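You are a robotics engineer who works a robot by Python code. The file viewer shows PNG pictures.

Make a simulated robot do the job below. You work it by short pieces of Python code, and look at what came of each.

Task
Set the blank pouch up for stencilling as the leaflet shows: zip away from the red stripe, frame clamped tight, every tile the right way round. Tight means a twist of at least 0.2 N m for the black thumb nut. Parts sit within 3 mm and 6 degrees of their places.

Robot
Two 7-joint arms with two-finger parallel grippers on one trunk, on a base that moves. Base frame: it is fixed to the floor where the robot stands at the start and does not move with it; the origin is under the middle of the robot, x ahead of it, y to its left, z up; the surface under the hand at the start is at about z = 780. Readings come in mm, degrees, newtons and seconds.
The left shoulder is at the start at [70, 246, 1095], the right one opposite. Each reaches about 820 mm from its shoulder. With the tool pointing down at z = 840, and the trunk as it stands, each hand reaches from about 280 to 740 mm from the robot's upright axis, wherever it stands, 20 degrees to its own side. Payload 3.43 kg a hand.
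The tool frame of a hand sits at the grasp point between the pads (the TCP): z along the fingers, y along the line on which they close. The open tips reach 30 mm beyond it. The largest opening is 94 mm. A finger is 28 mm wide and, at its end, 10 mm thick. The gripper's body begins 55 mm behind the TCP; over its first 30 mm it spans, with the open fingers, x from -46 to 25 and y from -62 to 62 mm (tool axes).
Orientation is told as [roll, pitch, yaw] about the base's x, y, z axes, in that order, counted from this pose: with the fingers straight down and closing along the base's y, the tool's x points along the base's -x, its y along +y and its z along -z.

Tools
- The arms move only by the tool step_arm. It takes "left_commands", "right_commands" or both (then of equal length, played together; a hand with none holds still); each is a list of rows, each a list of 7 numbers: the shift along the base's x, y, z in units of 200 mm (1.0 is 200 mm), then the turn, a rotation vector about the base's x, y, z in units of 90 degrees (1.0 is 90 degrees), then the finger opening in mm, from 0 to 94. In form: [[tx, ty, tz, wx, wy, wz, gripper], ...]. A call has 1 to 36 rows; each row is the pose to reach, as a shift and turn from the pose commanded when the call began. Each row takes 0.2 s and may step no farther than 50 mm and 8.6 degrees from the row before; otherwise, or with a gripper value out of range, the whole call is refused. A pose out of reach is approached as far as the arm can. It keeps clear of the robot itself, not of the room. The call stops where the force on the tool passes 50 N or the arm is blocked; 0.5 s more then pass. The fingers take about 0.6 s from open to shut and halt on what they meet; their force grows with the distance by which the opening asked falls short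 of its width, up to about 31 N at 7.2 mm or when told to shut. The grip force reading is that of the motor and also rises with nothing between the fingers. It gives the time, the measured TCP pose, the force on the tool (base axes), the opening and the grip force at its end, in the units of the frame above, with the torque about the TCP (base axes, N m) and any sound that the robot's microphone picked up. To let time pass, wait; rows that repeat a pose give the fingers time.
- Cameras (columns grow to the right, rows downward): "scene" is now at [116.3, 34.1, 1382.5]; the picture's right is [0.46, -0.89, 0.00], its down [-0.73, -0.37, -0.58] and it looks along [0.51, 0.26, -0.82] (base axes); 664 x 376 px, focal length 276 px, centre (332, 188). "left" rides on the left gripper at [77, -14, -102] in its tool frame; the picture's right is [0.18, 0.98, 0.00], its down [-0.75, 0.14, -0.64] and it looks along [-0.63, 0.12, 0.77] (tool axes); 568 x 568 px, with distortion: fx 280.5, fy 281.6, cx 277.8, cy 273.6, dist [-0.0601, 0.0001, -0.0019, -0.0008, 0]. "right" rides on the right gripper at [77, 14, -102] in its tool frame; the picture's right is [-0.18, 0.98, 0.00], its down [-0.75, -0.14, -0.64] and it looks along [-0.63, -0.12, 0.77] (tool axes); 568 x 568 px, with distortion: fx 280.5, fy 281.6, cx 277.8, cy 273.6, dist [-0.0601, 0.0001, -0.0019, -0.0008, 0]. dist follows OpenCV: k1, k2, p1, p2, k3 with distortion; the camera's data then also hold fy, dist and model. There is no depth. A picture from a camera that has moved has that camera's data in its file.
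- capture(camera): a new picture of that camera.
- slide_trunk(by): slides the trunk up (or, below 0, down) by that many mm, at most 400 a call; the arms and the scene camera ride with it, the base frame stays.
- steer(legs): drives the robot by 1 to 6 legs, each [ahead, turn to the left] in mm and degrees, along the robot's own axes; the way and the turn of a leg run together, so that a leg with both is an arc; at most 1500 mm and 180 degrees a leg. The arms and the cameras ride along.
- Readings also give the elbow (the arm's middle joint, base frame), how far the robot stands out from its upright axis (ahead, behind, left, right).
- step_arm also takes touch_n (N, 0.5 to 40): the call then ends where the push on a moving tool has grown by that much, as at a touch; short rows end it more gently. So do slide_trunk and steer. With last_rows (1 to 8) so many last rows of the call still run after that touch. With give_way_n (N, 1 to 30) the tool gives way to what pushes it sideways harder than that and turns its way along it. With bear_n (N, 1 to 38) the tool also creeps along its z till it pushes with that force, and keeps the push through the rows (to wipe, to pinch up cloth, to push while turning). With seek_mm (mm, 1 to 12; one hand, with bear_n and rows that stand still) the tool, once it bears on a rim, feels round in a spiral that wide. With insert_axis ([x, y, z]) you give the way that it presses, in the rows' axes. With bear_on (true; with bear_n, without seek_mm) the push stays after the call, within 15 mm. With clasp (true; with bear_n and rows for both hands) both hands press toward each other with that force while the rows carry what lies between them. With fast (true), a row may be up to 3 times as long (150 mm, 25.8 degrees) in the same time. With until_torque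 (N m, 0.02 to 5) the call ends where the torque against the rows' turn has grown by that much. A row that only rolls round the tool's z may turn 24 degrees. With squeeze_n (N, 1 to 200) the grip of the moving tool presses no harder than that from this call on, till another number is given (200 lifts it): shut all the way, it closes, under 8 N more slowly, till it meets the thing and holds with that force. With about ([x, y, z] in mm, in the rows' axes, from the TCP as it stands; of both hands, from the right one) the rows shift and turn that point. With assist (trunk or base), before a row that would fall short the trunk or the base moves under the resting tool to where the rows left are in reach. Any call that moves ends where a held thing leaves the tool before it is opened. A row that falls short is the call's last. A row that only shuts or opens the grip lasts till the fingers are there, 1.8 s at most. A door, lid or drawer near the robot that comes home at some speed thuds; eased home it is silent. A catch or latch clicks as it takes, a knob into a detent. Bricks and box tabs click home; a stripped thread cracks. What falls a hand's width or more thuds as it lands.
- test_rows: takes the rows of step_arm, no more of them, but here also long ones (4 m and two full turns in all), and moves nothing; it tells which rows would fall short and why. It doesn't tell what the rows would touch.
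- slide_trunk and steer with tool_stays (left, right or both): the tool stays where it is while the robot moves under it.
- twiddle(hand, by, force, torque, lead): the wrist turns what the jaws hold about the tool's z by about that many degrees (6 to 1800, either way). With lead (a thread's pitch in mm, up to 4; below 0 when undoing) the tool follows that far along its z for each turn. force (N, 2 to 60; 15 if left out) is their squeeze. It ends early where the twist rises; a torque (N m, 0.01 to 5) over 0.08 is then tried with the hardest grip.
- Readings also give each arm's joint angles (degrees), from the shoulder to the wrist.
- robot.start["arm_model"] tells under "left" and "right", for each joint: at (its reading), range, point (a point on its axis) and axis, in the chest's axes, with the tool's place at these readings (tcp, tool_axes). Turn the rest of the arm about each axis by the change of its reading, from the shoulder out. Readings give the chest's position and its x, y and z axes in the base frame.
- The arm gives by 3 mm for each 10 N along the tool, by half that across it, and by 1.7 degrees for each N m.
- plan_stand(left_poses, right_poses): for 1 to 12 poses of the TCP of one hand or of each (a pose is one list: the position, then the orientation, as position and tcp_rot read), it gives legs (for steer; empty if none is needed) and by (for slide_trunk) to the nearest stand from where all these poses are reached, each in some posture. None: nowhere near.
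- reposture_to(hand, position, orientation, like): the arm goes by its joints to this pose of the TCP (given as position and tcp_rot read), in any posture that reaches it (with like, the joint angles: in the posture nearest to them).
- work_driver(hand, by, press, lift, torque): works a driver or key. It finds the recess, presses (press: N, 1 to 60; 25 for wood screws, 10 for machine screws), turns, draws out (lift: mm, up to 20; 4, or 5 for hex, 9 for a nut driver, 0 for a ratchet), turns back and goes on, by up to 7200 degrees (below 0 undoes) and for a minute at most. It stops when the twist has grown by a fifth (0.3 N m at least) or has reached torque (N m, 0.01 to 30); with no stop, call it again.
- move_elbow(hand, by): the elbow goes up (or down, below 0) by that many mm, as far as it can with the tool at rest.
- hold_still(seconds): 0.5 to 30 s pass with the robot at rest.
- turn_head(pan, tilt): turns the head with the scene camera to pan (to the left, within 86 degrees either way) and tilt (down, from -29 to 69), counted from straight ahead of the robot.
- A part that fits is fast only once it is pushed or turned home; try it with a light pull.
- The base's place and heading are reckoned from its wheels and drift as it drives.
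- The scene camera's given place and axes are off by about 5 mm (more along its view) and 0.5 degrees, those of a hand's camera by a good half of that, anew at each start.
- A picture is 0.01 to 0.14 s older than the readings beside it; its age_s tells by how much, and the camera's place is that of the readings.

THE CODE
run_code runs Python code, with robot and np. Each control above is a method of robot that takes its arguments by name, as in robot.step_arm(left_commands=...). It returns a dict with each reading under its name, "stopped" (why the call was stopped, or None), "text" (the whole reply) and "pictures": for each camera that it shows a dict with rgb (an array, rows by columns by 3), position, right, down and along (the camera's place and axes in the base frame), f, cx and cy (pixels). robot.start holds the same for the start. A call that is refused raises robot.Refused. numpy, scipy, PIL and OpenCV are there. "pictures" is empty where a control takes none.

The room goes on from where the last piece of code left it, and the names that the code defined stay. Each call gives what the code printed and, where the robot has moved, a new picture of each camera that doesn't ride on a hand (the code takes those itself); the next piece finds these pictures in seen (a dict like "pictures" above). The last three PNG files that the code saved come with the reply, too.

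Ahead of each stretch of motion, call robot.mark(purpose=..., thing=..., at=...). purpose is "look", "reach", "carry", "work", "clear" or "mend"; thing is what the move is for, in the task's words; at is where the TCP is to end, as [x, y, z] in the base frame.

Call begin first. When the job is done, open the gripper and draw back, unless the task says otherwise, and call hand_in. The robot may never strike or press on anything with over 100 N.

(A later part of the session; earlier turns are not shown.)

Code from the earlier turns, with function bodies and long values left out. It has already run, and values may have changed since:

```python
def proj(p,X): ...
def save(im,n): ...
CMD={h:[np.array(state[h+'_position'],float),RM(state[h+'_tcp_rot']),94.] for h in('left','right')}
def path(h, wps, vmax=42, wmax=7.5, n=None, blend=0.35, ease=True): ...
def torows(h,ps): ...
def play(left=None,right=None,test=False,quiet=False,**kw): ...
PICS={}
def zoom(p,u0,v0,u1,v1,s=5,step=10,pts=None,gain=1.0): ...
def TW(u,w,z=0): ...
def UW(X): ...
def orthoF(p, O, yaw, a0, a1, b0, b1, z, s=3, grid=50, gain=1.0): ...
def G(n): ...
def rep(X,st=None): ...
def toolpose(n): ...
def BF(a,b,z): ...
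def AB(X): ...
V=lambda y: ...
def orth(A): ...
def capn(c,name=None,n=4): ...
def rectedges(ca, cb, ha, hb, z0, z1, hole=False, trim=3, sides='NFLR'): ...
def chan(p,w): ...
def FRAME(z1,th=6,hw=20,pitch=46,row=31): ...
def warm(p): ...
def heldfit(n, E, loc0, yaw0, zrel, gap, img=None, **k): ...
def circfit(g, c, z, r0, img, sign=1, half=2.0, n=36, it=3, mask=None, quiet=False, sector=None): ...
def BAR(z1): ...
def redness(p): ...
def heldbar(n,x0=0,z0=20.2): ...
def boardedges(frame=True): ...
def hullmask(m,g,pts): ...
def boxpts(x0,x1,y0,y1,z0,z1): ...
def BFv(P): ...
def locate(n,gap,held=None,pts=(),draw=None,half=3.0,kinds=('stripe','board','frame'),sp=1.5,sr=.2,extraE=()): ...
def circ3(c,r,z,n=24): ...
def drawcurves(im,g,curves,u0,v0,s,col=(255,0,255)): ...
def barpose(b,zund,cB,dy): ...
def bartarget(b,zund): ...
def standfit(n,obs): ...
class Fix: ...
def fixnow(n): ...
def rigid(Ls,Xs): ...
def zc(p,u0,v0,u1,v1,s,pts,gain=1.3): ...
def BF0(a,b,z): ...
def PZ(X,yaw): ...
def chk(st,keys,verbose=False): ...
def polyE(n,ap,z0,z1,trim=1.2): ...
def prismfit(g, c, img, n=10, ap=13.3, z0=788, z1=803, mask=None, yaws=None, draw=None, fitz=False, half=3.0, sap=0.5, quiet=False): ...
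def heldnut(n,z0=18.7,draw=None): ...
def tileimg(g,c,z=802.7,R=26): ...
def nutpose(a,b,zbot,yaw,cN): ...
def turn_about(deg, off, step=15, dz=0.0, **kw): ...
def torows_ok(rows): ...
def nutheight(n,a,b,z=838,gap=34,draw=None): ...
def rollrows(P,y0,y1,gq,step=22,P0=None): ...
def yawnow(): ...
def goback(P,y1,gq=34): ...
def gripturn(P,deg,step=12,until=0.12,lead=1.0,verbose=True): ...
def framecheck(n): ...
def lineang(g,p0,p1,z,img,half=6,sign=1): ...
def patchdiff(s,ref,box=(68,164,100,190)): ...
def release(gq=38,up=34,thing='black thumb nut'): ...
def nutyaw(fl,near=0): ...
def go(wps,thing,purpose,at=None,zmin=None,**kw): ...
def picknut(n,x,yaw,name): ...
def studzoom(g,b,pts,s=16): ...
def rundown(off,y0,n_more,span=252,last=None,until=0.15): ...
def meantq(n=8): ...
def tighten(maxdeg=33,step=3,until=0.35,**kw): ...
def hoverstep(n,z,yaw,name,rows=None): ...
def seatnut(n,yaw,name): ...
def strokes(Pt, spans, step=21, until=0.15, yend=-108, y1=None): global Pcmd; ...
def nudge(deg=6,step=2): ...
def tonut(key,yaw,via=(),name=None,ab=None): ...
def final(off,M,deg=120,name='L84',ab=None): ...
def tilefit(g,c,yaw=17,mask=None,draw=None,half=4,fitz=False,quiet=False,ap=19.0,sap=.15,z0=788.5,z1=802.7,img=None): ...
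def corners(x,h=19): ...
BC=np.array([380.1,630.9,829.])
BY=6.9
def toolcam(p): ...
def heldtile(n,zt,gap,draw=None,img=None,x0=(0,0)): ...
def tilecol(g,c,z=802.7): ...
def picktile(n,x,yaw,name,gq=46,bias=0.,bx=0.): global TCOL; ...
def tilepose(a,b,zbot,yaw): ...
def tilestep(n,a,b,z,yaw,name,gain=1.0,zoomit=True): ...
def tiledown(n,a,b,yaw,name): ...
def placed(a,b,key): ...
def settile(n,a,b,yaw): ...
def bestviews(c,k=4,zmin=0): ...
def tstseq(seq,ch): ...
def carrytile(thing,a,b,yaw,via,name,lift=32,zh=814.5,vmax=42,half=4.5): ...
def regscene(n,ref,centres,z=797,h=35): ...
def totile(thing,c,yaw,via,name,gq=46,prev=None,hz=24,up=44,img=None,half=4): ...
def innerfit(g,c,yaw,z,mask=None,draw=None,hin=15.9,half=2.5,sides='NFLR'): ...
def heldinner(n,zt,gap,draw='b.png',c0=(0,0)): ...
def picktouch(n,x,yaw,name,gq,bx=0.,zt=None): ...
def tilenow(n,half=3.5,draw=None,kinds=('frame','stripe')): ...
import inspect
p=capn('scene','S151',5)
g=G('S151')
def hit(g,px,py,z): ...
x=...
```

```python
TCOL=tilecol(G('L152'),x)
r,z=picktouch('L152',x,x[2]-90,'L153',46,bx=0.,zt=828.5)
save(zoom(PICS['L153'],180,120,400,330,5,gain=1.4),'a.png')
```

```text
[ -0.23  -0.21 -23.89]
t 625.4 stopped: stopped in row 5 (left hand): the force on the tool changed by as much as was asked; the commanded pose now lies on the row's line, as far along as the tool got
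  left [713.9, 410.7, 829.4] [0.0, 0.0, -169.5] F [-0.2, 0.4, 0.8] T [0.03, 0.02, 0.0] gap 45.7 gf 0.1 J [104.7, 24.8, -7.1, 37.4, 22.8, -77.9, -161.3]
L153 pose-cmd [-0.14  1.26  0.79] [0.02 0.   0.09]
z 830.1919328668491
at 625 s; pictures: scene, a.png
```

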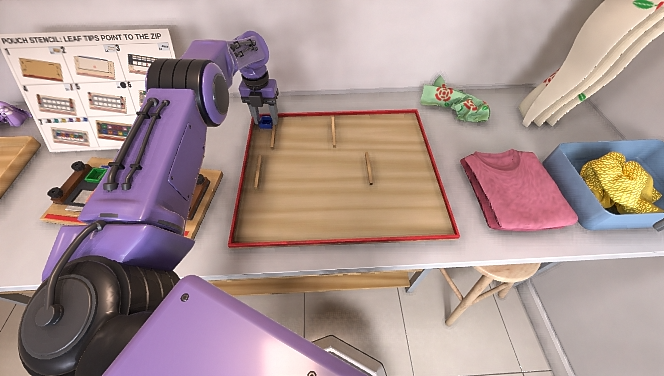

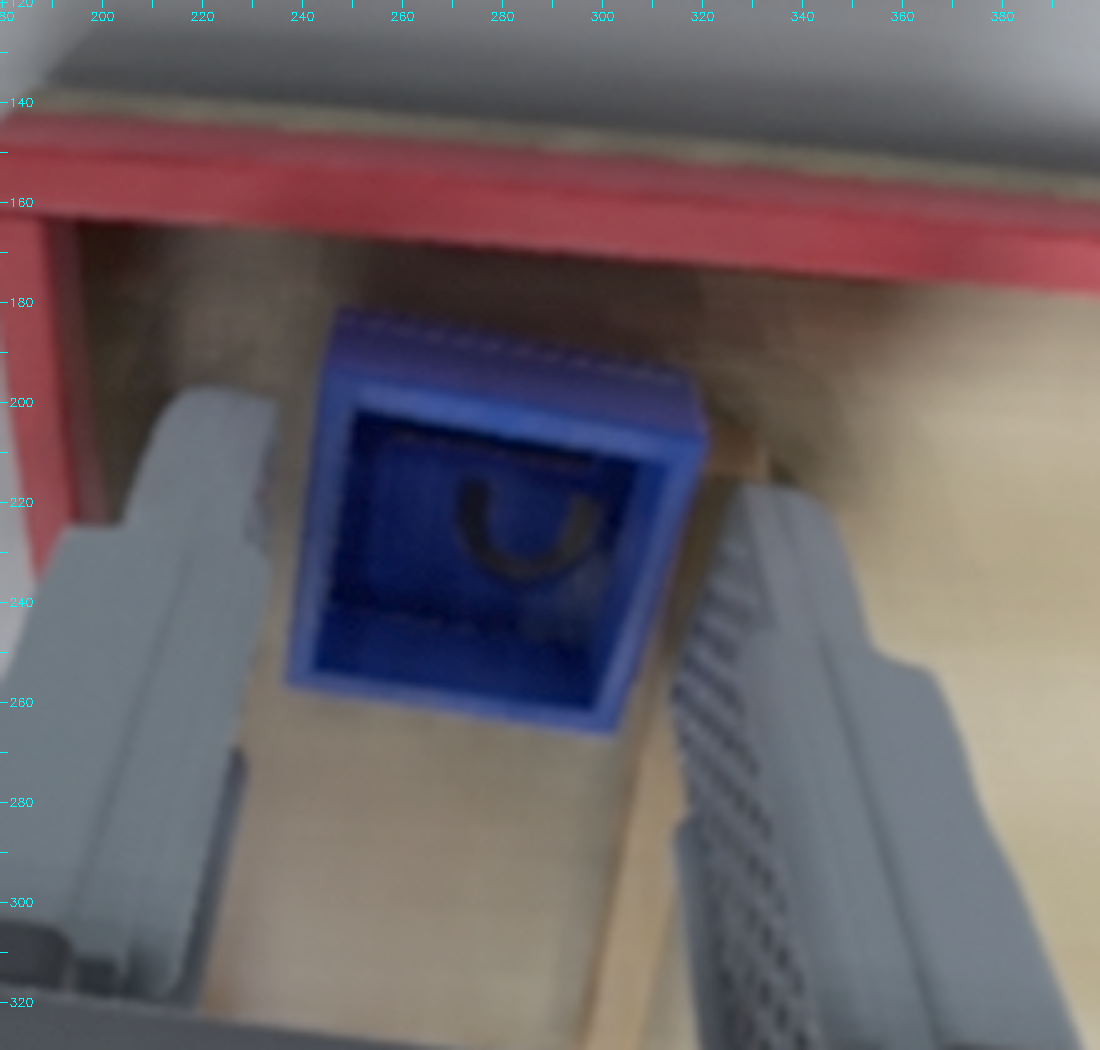

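```python
P0,M0,_=CMD['left']
r=play(left=[(P0,M0,0)]);p=capn('left','L154',5);T,M=toolpose('L154');print(T)
cT,yT=heldtile('L154',T[2]-802.7,r['left_finger_gap'],draw='b.png');print(cT,yT)
```

```text
t 626.4 stopped: None
  left [714.0, 410.8, 829.3] [0.2, -0.1, -169.4] F [0.9, 0.3, 0.2] T [-0.01, 0.01, -0.02] gap 36.8 gf 31.1 J [104.6, 25.0, -6.9, 37.3, 22.9, -77.9, -161.4]
L154 pose-cmd [0.08 1.29 0.65] [-0.21  0.02  0.15]
[713.86 411.11 830.05]
tile in tool [ 0.31  0.18 27.35] yaw -0.23 ap 19.32
[ 0.31  0.18 27.35] -0.231837715614231
at 626 s; pictures: scene, b.png
```

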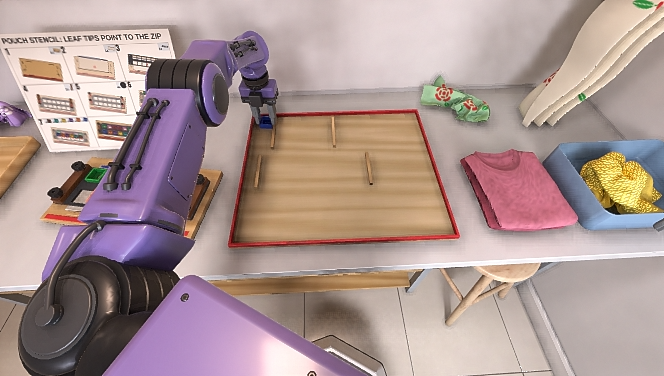

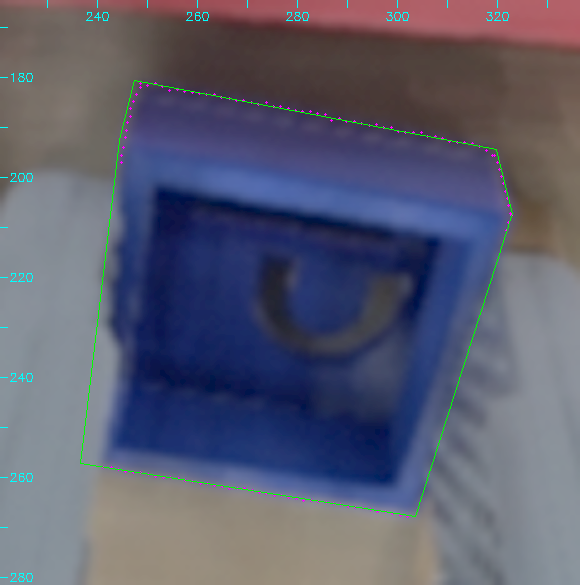

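```python
cT[1]=0.15;HT=(-22,22,-21,21,20,44)
P0,M0,_=CMD['left']
Pn,Mn=tilepose(-31,115,802.3,BY-90)
robot.mark(purpose='carry',thing='P tile',at=rep(Pn).tolist())
r=play(left=path('left',[(P0+[0,0,30],M0,0)],vmax=20));p=capn('left','L155',5)
c2,y2=heldtile('L155',cT[2],r['left_finger_gap'],draw='b.png');print(c2,y2)
```

```text
t 627.5 stopped: None
  left [714.4, 410.7, 860.4] [0.2, -0.1, -169.3] F [-0.3, -0.7, 0.2] T [0.0, 0.0, -0.02] gap 36.8 gf 31.3 J [109.0, 24.9, -7.5, 39.3, 22.3, -80.2, -160.1]
L155 pose-cmd [0.52 1.2  0.59] [-0.2  -0.05  0.17]
tile in tool [ 0.49  0.81 27.35] yaw 0.06 ap 19.5
[ 0.49  0.81 27.35] 0.06316856194509834
at 627 s; pictures: scene, b.png
```

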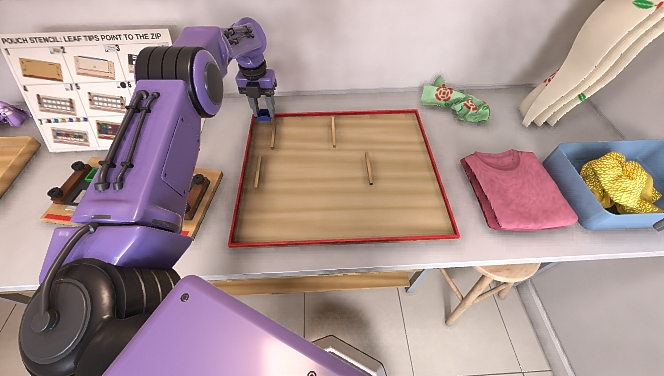

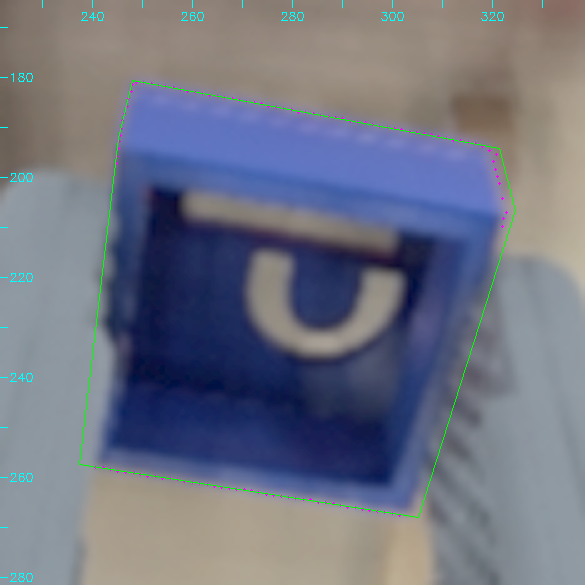

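```python
c=carrytile('P tile',-31,115,BY-90,[(TW(720,205,893),-135),(TW(560,390,899),-90),(BF(-31,103,894),-83)],'L156',lift=0,vmax=38)
```

```text
t 631.7 stopped: None
  left [336.2, 741.9, 856.0] [0.0, 0.0, -82.7] F [-0.3, -0.1, -0.4] T [0.02, 0.05, -0.02] gap 36.8 gf 31.2 J [155.1, 48.4, -70.9, 79.1, 28.7, -57.5, -141.2]
L156 pose-cmd [ 0.55  0.19 -0.03] [0.11 0.01 0.2 ]
L156 perr [-0.67  0.59  0.05 -0.03 -0.05 -0.02] grow [-0.04 -0.    0.67] n [18  0 10] med [0.03, 0.17] tcp in board [-31.24 114.12 857.01] yaw -89.63
tile bottom [-31.12 114.48 814.86] yaw 0.14
at 632 s; pictures: scene, a.png
```

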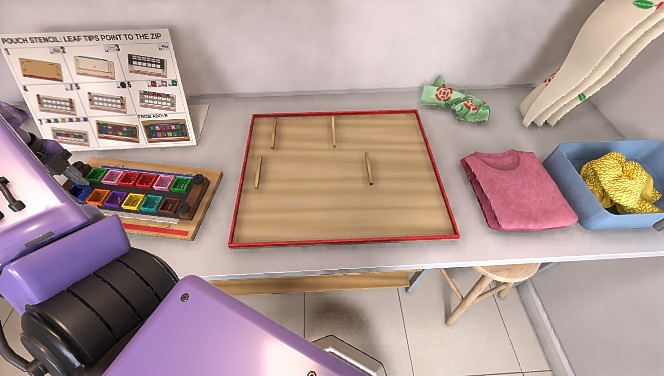

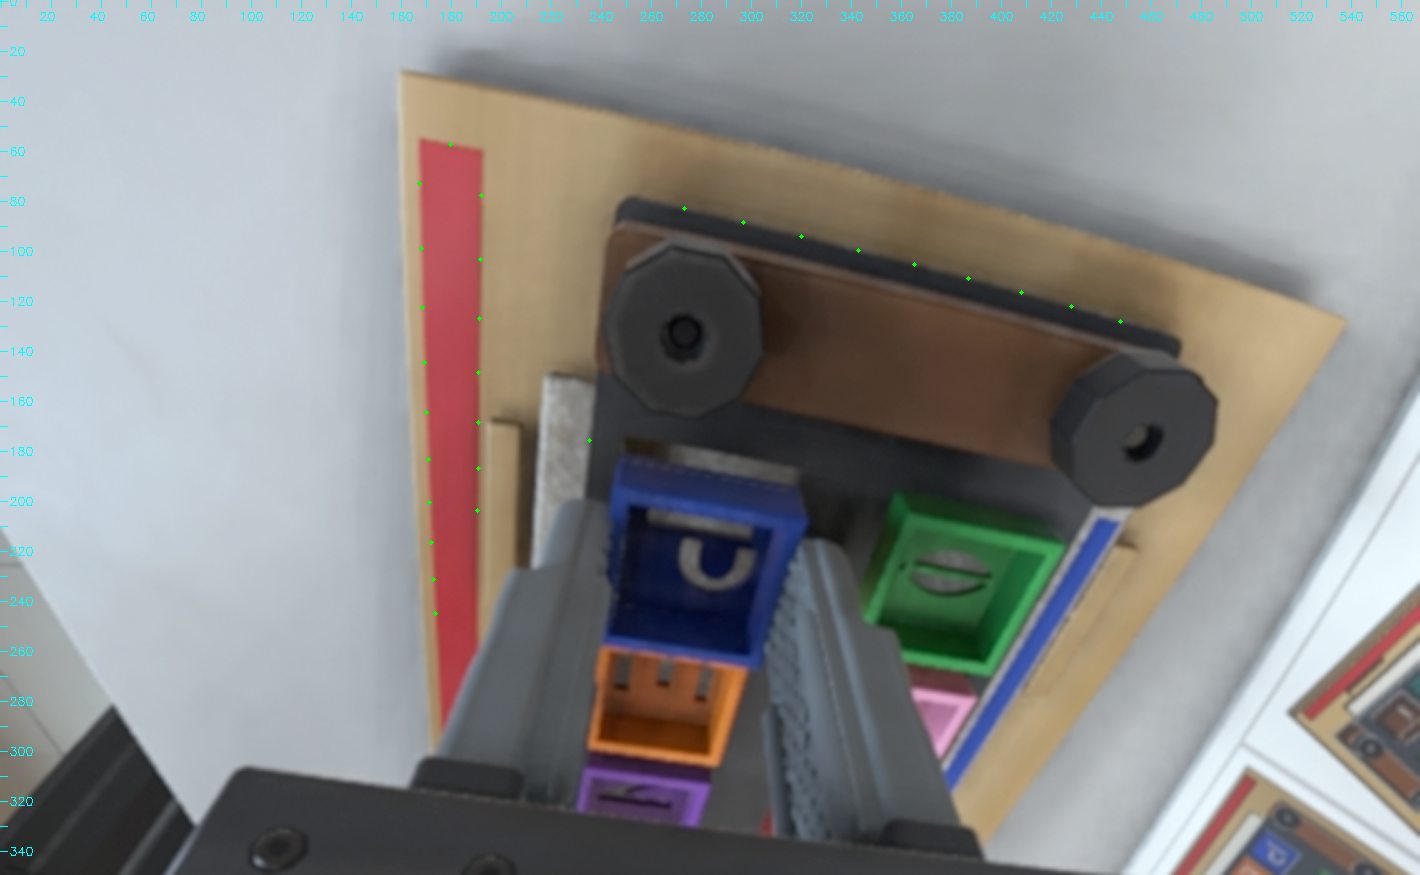

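```python
c=settile('L156',-31,115,BY-90)
```

```text
[ 0.02  0.48 -4.86]
t 632.5 stopped: None
  left [336.0, 742.3, 851.3] [0.0, 0.0, -82.7] F [-0.1, -0.7, 0.0] T [-0.02, 0.0, -0.01] gap 36.8 gf 31.0 J [154.8, 49.2, -70.5, 78.7, 28.5, -57.1, -141.3]
L157 pose-cmd [ 1.21  0.45 -0.02] [0.11 0.05 0.28]
L157 perr [-1.3   0.22 -0.22 -0.   -0.04 -0.09] grow [-0.01  0.    0.64] n [18  0 10] med [0.04, 0.28] tcp in board [-31.17 115.17 852.09] yaw -89.63
tile bottom [-31.09 115.51 809.94] yaw 0.14
[ 0.08 -0.48 -0.  ]
t 634.1 stopped: None
  left [335.3, 741.5, 844.5] [0.0, 0.1, -82.7] F [-0.2, 0.3, 3.1] T [-0.02, 0.03, 0.02] gap 36.8 gf 31.0 J [154.2, 50.2, -69.8, 78.3, 28.1, -56.2, -141.4]
L158 pose-cmd [0.54 0.26 2.54] [0.21 0.12 0.5 ]
L158 perr [-0.15 -0.03 -0.03 -0.01 -0.01 -0.01] grow [-0.01  0.    0.65] n [18  0  9] med [0.07, 0.23] tcp in board [-30.66 114.87 844.69] yaw -89.59
tile bottom [-30.5  115.28 802.55] yaw 0.18
last picture 158 SEATED
at 634 s; pictures: scene, b.png
```

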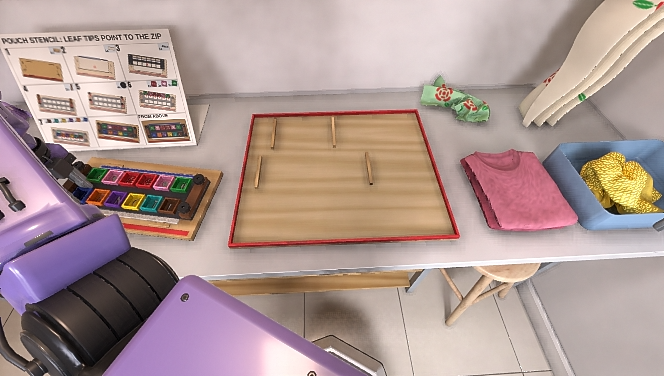

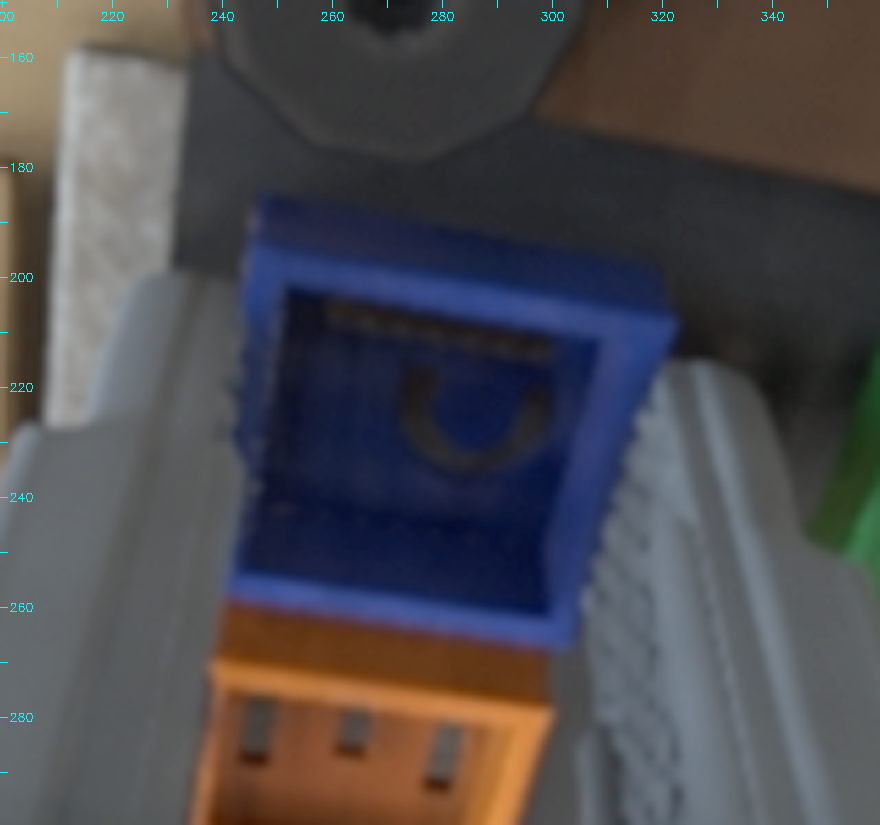

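```python
placed(-31,115,'P')
P0,M0,_=CMD['left']
E=rep(BF(-20,40,1000))
rows=[(P0,M0,46)]+path('left',[(P0+[0,0,45],M0,46),(E,V(BY-90),94)],vmax=36,blend=.3)
print(robot.test_rows(left_commands=torows('left',rows))['text'])
robot.mark(purpose='clear',thing='P tile',at=E.tolist())
play(left=rows[:1],quiet=True)
r=play(left=rows[1:]);p=capn('left','L159',8);s=capn('scene','S160',8)
save(zoom(p,100,0,500,340,3.2,gain=1.3),'a.png')
save(zoom(s,20,140,240,250,6,gain=1.1),'b.png')
```

```text
every row is in reach
t 636.7 stopped: None
  left [358.1, 669.6, 1000.5] [0.1, -0.2, -82.7] F [-0.5, -0.4, -0.8] T [-0.01, 0.0, 0.0] gap 94.0 gf 0.1 J [156.1, 22.0, -75.9, 92.9, 40.9, -72.8, -136.6]
L159 pose-cmd [1.56 0.77 0.44] [-0.16 -0.04  0.41]
at 637 s; pictures: scene, a.png, b.png
```

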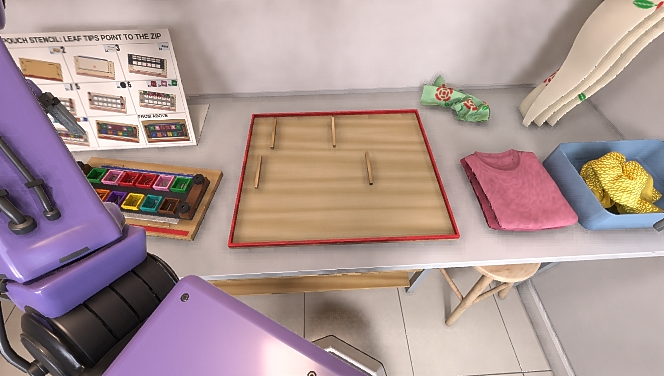

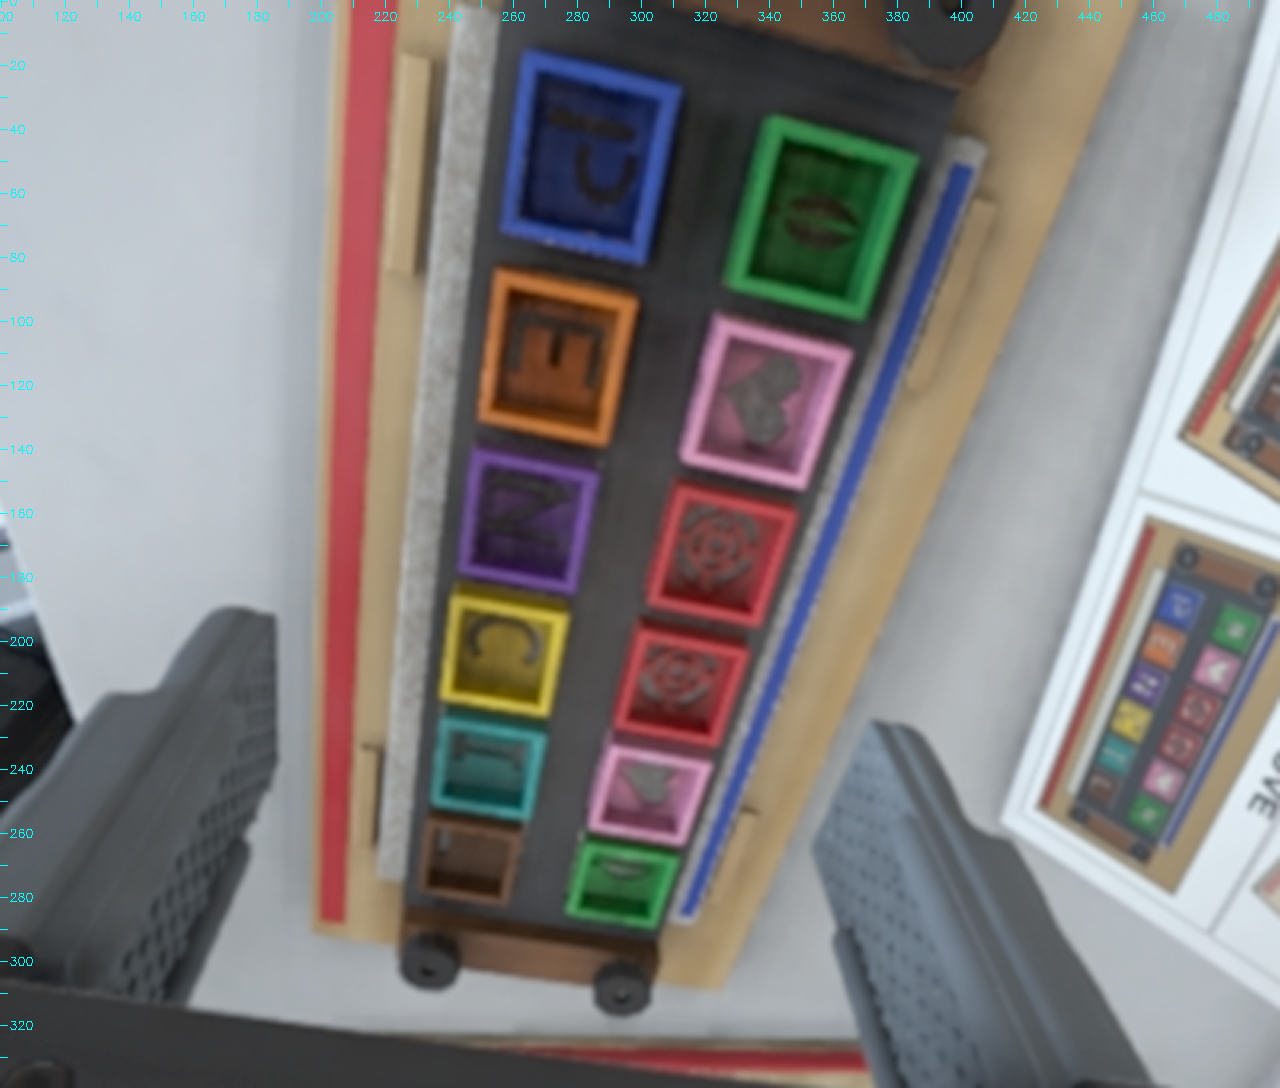

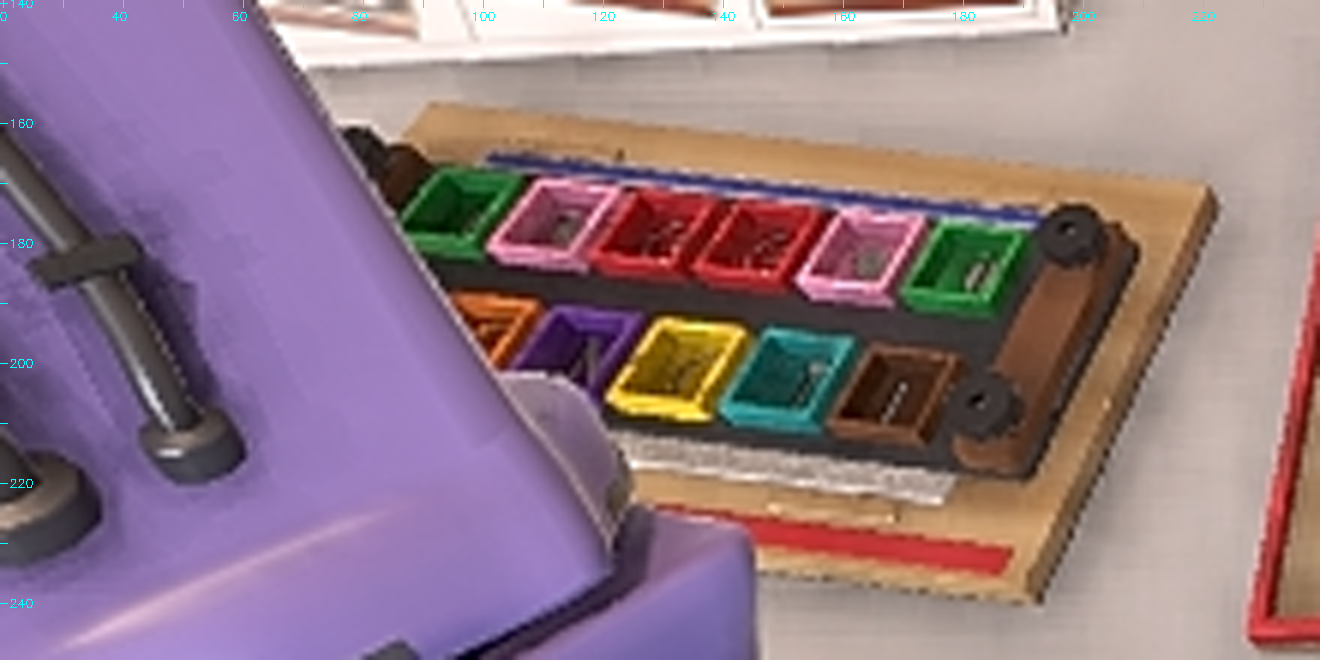

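```python
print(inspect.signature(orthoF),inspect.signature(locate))
try:
    T,M=locate('L159',94,kinds=('frame','stripe'),half=3,sp=1.5,sr=.3,draw=None)
except Exception as e: print('loc',e)
g=G('L159')
o=orthoF(g,BC,BY,-90,90,-200,170,802.6,3.6,0)
print(type(o),getattr(o,'shape',None),getattr(o,'size',None))
save(o,'a.png')
# overlay of nominal tile tops
import cv2
im=cv2.resize(np.clip(g['rgb'].astype(float)*1.3,0,255).astype(np.uint8)[0:320,200:420],None,fx=4,fy=4,interpolation=cv2.INTER_CUBIC)
for a in (-31,31):
    for b in (115,69,23,-23,-69,-115):
        pts=[proj(g,BF(a+u,b+v,817.0)) for u,v in ((19,19),(19,-19),(-19,-19),(-19,19))]
        pts=np.array([[(q[0]-200+.5)*4-.5,(q[1]+.5)*4-.5] for q in pts])
        cv2.polylines(im,[np.round(pts*16).astype(np.int32)],True,(255,255,255),1,cv2.LINE_AA,4)
save(im,'b.png')
```

```text
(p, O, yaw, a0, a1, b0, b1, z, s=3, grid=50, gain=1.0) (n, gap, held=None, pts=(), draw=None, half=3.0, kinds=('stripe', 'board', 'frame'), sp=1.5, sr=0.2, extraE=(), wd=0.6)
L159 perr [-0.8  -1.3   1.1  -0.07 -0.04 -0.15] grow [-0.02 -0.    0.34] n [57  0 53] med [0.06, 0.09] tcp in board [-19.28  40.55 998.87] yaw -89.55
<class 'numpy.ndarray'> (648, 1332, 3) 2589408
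at 637 s; pictures: a.png, b.png
```

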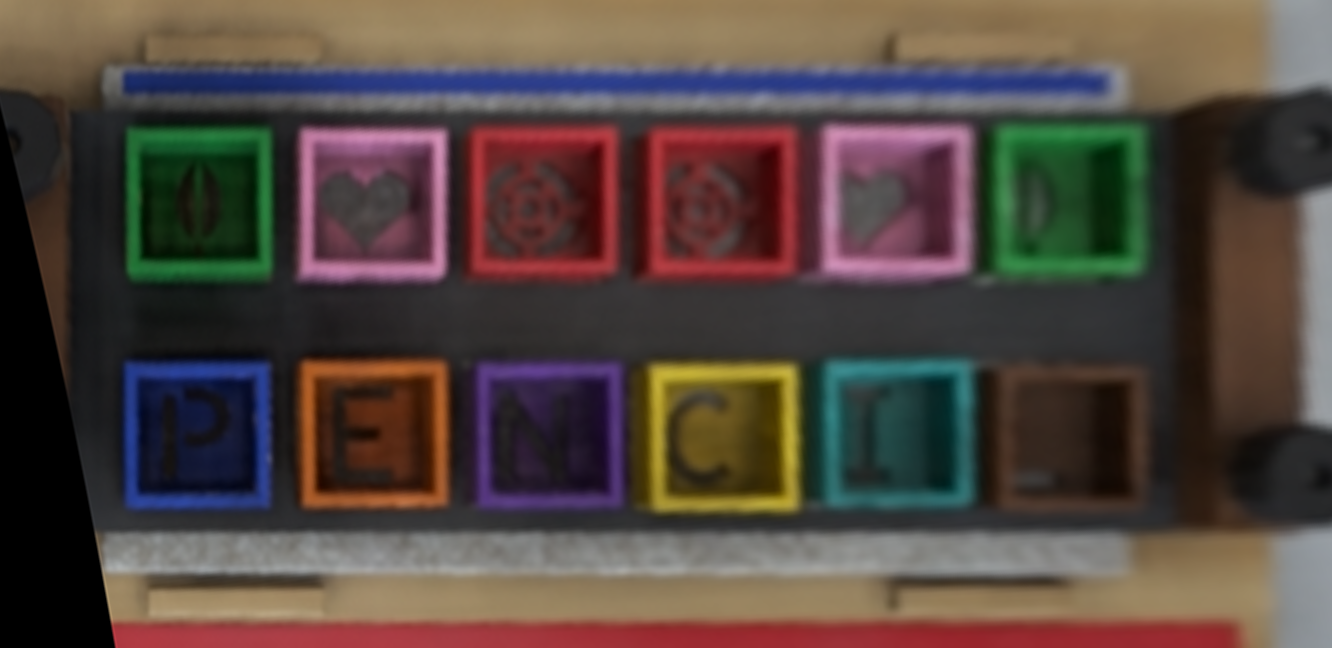

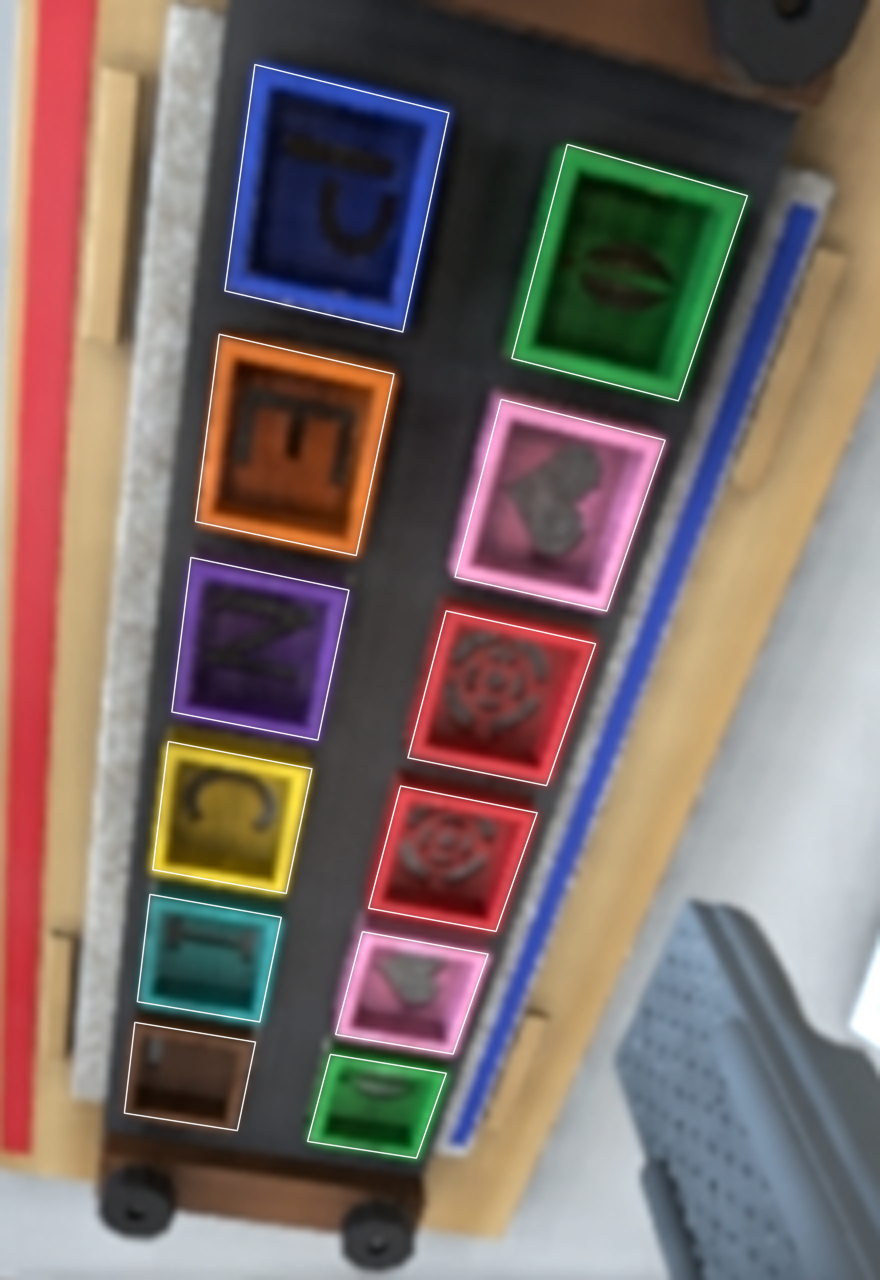

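```python
c=[]
for n in PICS:
    if not(n[0]=='L' and n[1:].isdigit() and int(n[1:])>=85): continue
    g=G(n);ab=AB(np.array(g['position']))
    if abs(ab[0])<80 and abs(ab[1])<260: c.append((n,np.round(ab)))
for q in c: print(q)
```

```text
('L85', array([ -25., -205.,  951.]))
('L86', array([ -26., -206.,  951.]))
('L87', array([ -29., -202.,  951.]))
('L88', array([  -6., -241.,  947.]))
('L89', array([  -9., -239.,  924.]))
('L90', array([ 18., -38., 953.]))
('L91', array([ 17., -37., 943.]))
('L92', array([ 19., -37., 939.]))
('L95', array([ 18.,   8., 951.]))
('L96', array([ 19.,   9., 947.]))
('L97', array([ 20.,   9., 939.]))
('L100', array([ 16.,  54., 949.]))
('L101', array([ 18.,  54., 942.]))
('L102', array([ 18.,  53., 937.]))
('L105', array([ 16.,  99., 951.]))
('L106', array([ 19., 102., 947.]))
('L107', array([ 18., 102., 939.]))
('L114', array([ 20., 147., 959.]))
('L115', array([ 19., 146., 951.]))
('L116', array([ 18., 146., 943.]))
('L120', array([ 18., 194., 953.]))
('L121', array([ 16., 192., 947.]))
('L122', array([ 20., 191., 945.]))
('L123', array([ 18., 193., 946.]))
('L124', array([ 17., 192., 939.]))
('L128', array([-43., -37., 948.]))
('L129', array([-45., -39., 947.]))
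('L130', array([-45., -39., 938.]))
('L131', array([  -2., -256.,  944.]))
('L132', array([   0., -256.,  925.]))
('L133', array([-44.,   8., 951.]))
('L134', array([-46.,   9., 946.]))
('L135', array([-45.,   8., 939.]))
('L138', array([-43.,  52., 951.]))
('L139', array([-44.,  52., 945.]))
('L140', array([-45.,  52., 938.]))
('L143', array([-41., 104., 953.]))
('L144', array([-45., 101., 947.]))
('L145', array([-44., 101., 940.]))
('L148', array([-45., 146., 953.]))
('L149', array([-43., 147., 947.]))
('L150', array([-45., 147., 940.]))
('L156', array([-44., 191., 956.]))
('L157', array([-44., 193., 951.]))
('L158', array([-44., 192., 943.]))
('L159', array([ -32.,  118., 1097.]))
at 637 s; pictures: none, as the robot has not moved
```

```python
ims=[]
for n,a,b in [('L148',31,115),('L130',31,-115),('L128',31,-115),('L135',31,-115),('L130',-31,-115),('L128',-31,-115)]:
    ims.append(orthoF(G(n),BC,BY,a-22,a+22,b-22,b+22,803,9,0,gain=1.8))
ims2=[]
for n,a,b in [('L90',31,-115),('L92',31,-115),('L133',31,-69),('L138',31,-23),('L138',31,23),('L143',31,69)]:
    ims2.append(orthoF(G(n),BC,BY,a-22,a+22,b-22,b+22,803+(12 if n=='L90' else 0),9,0,gain=1.8))
A=np.vstack([np.hstack(ims[:3]),np.hstack(ims[3:])]);B=np.vstack([np.hstack(ims2[:3]),np.hstack(ims2[3:])])
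save(A,'a.png');save(B,'b.png')
```

```text
at 637 s; pictures: a.png, b.png
```

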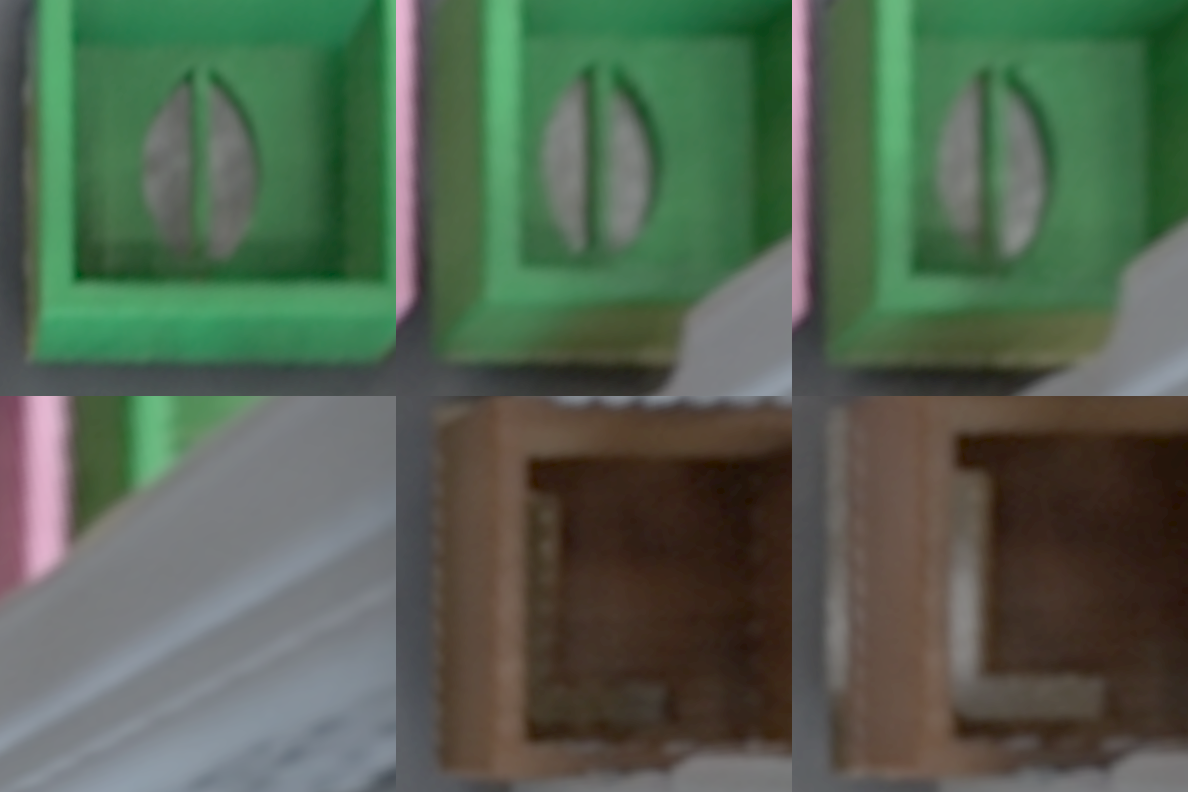

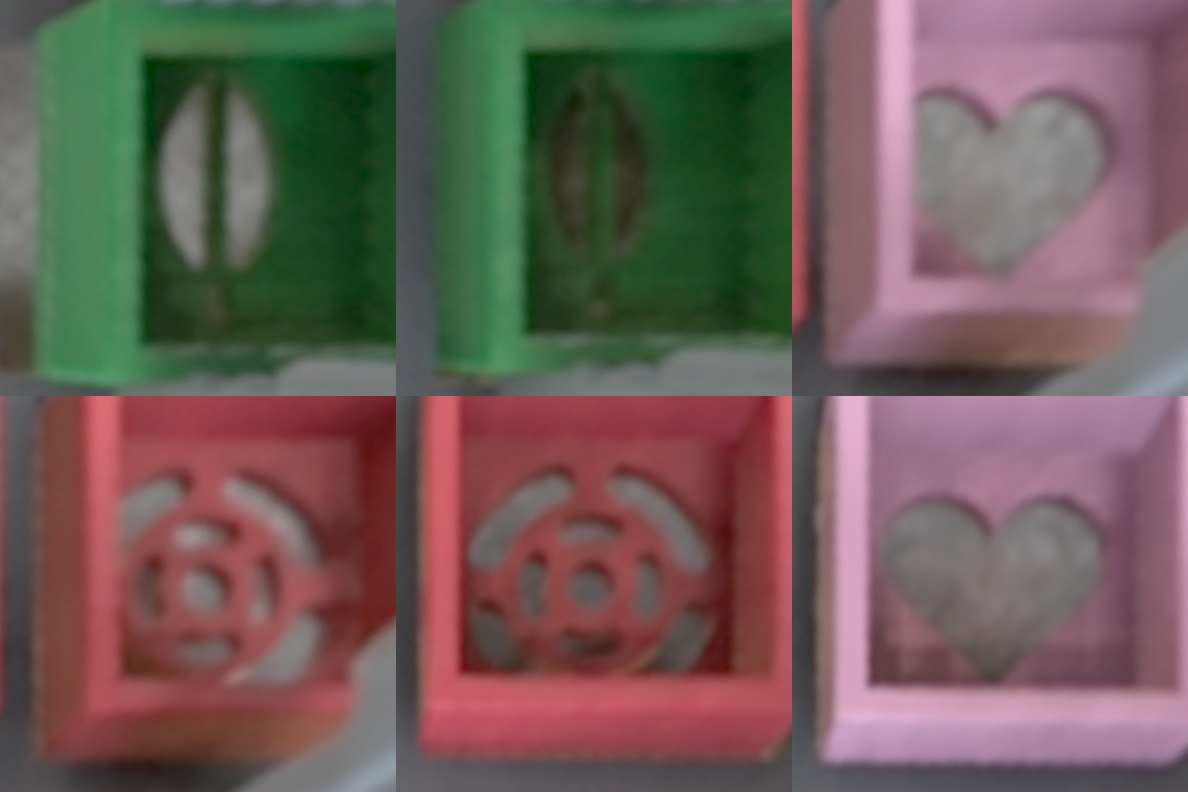

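Request:
hand_in()

```text
Handed in.
```

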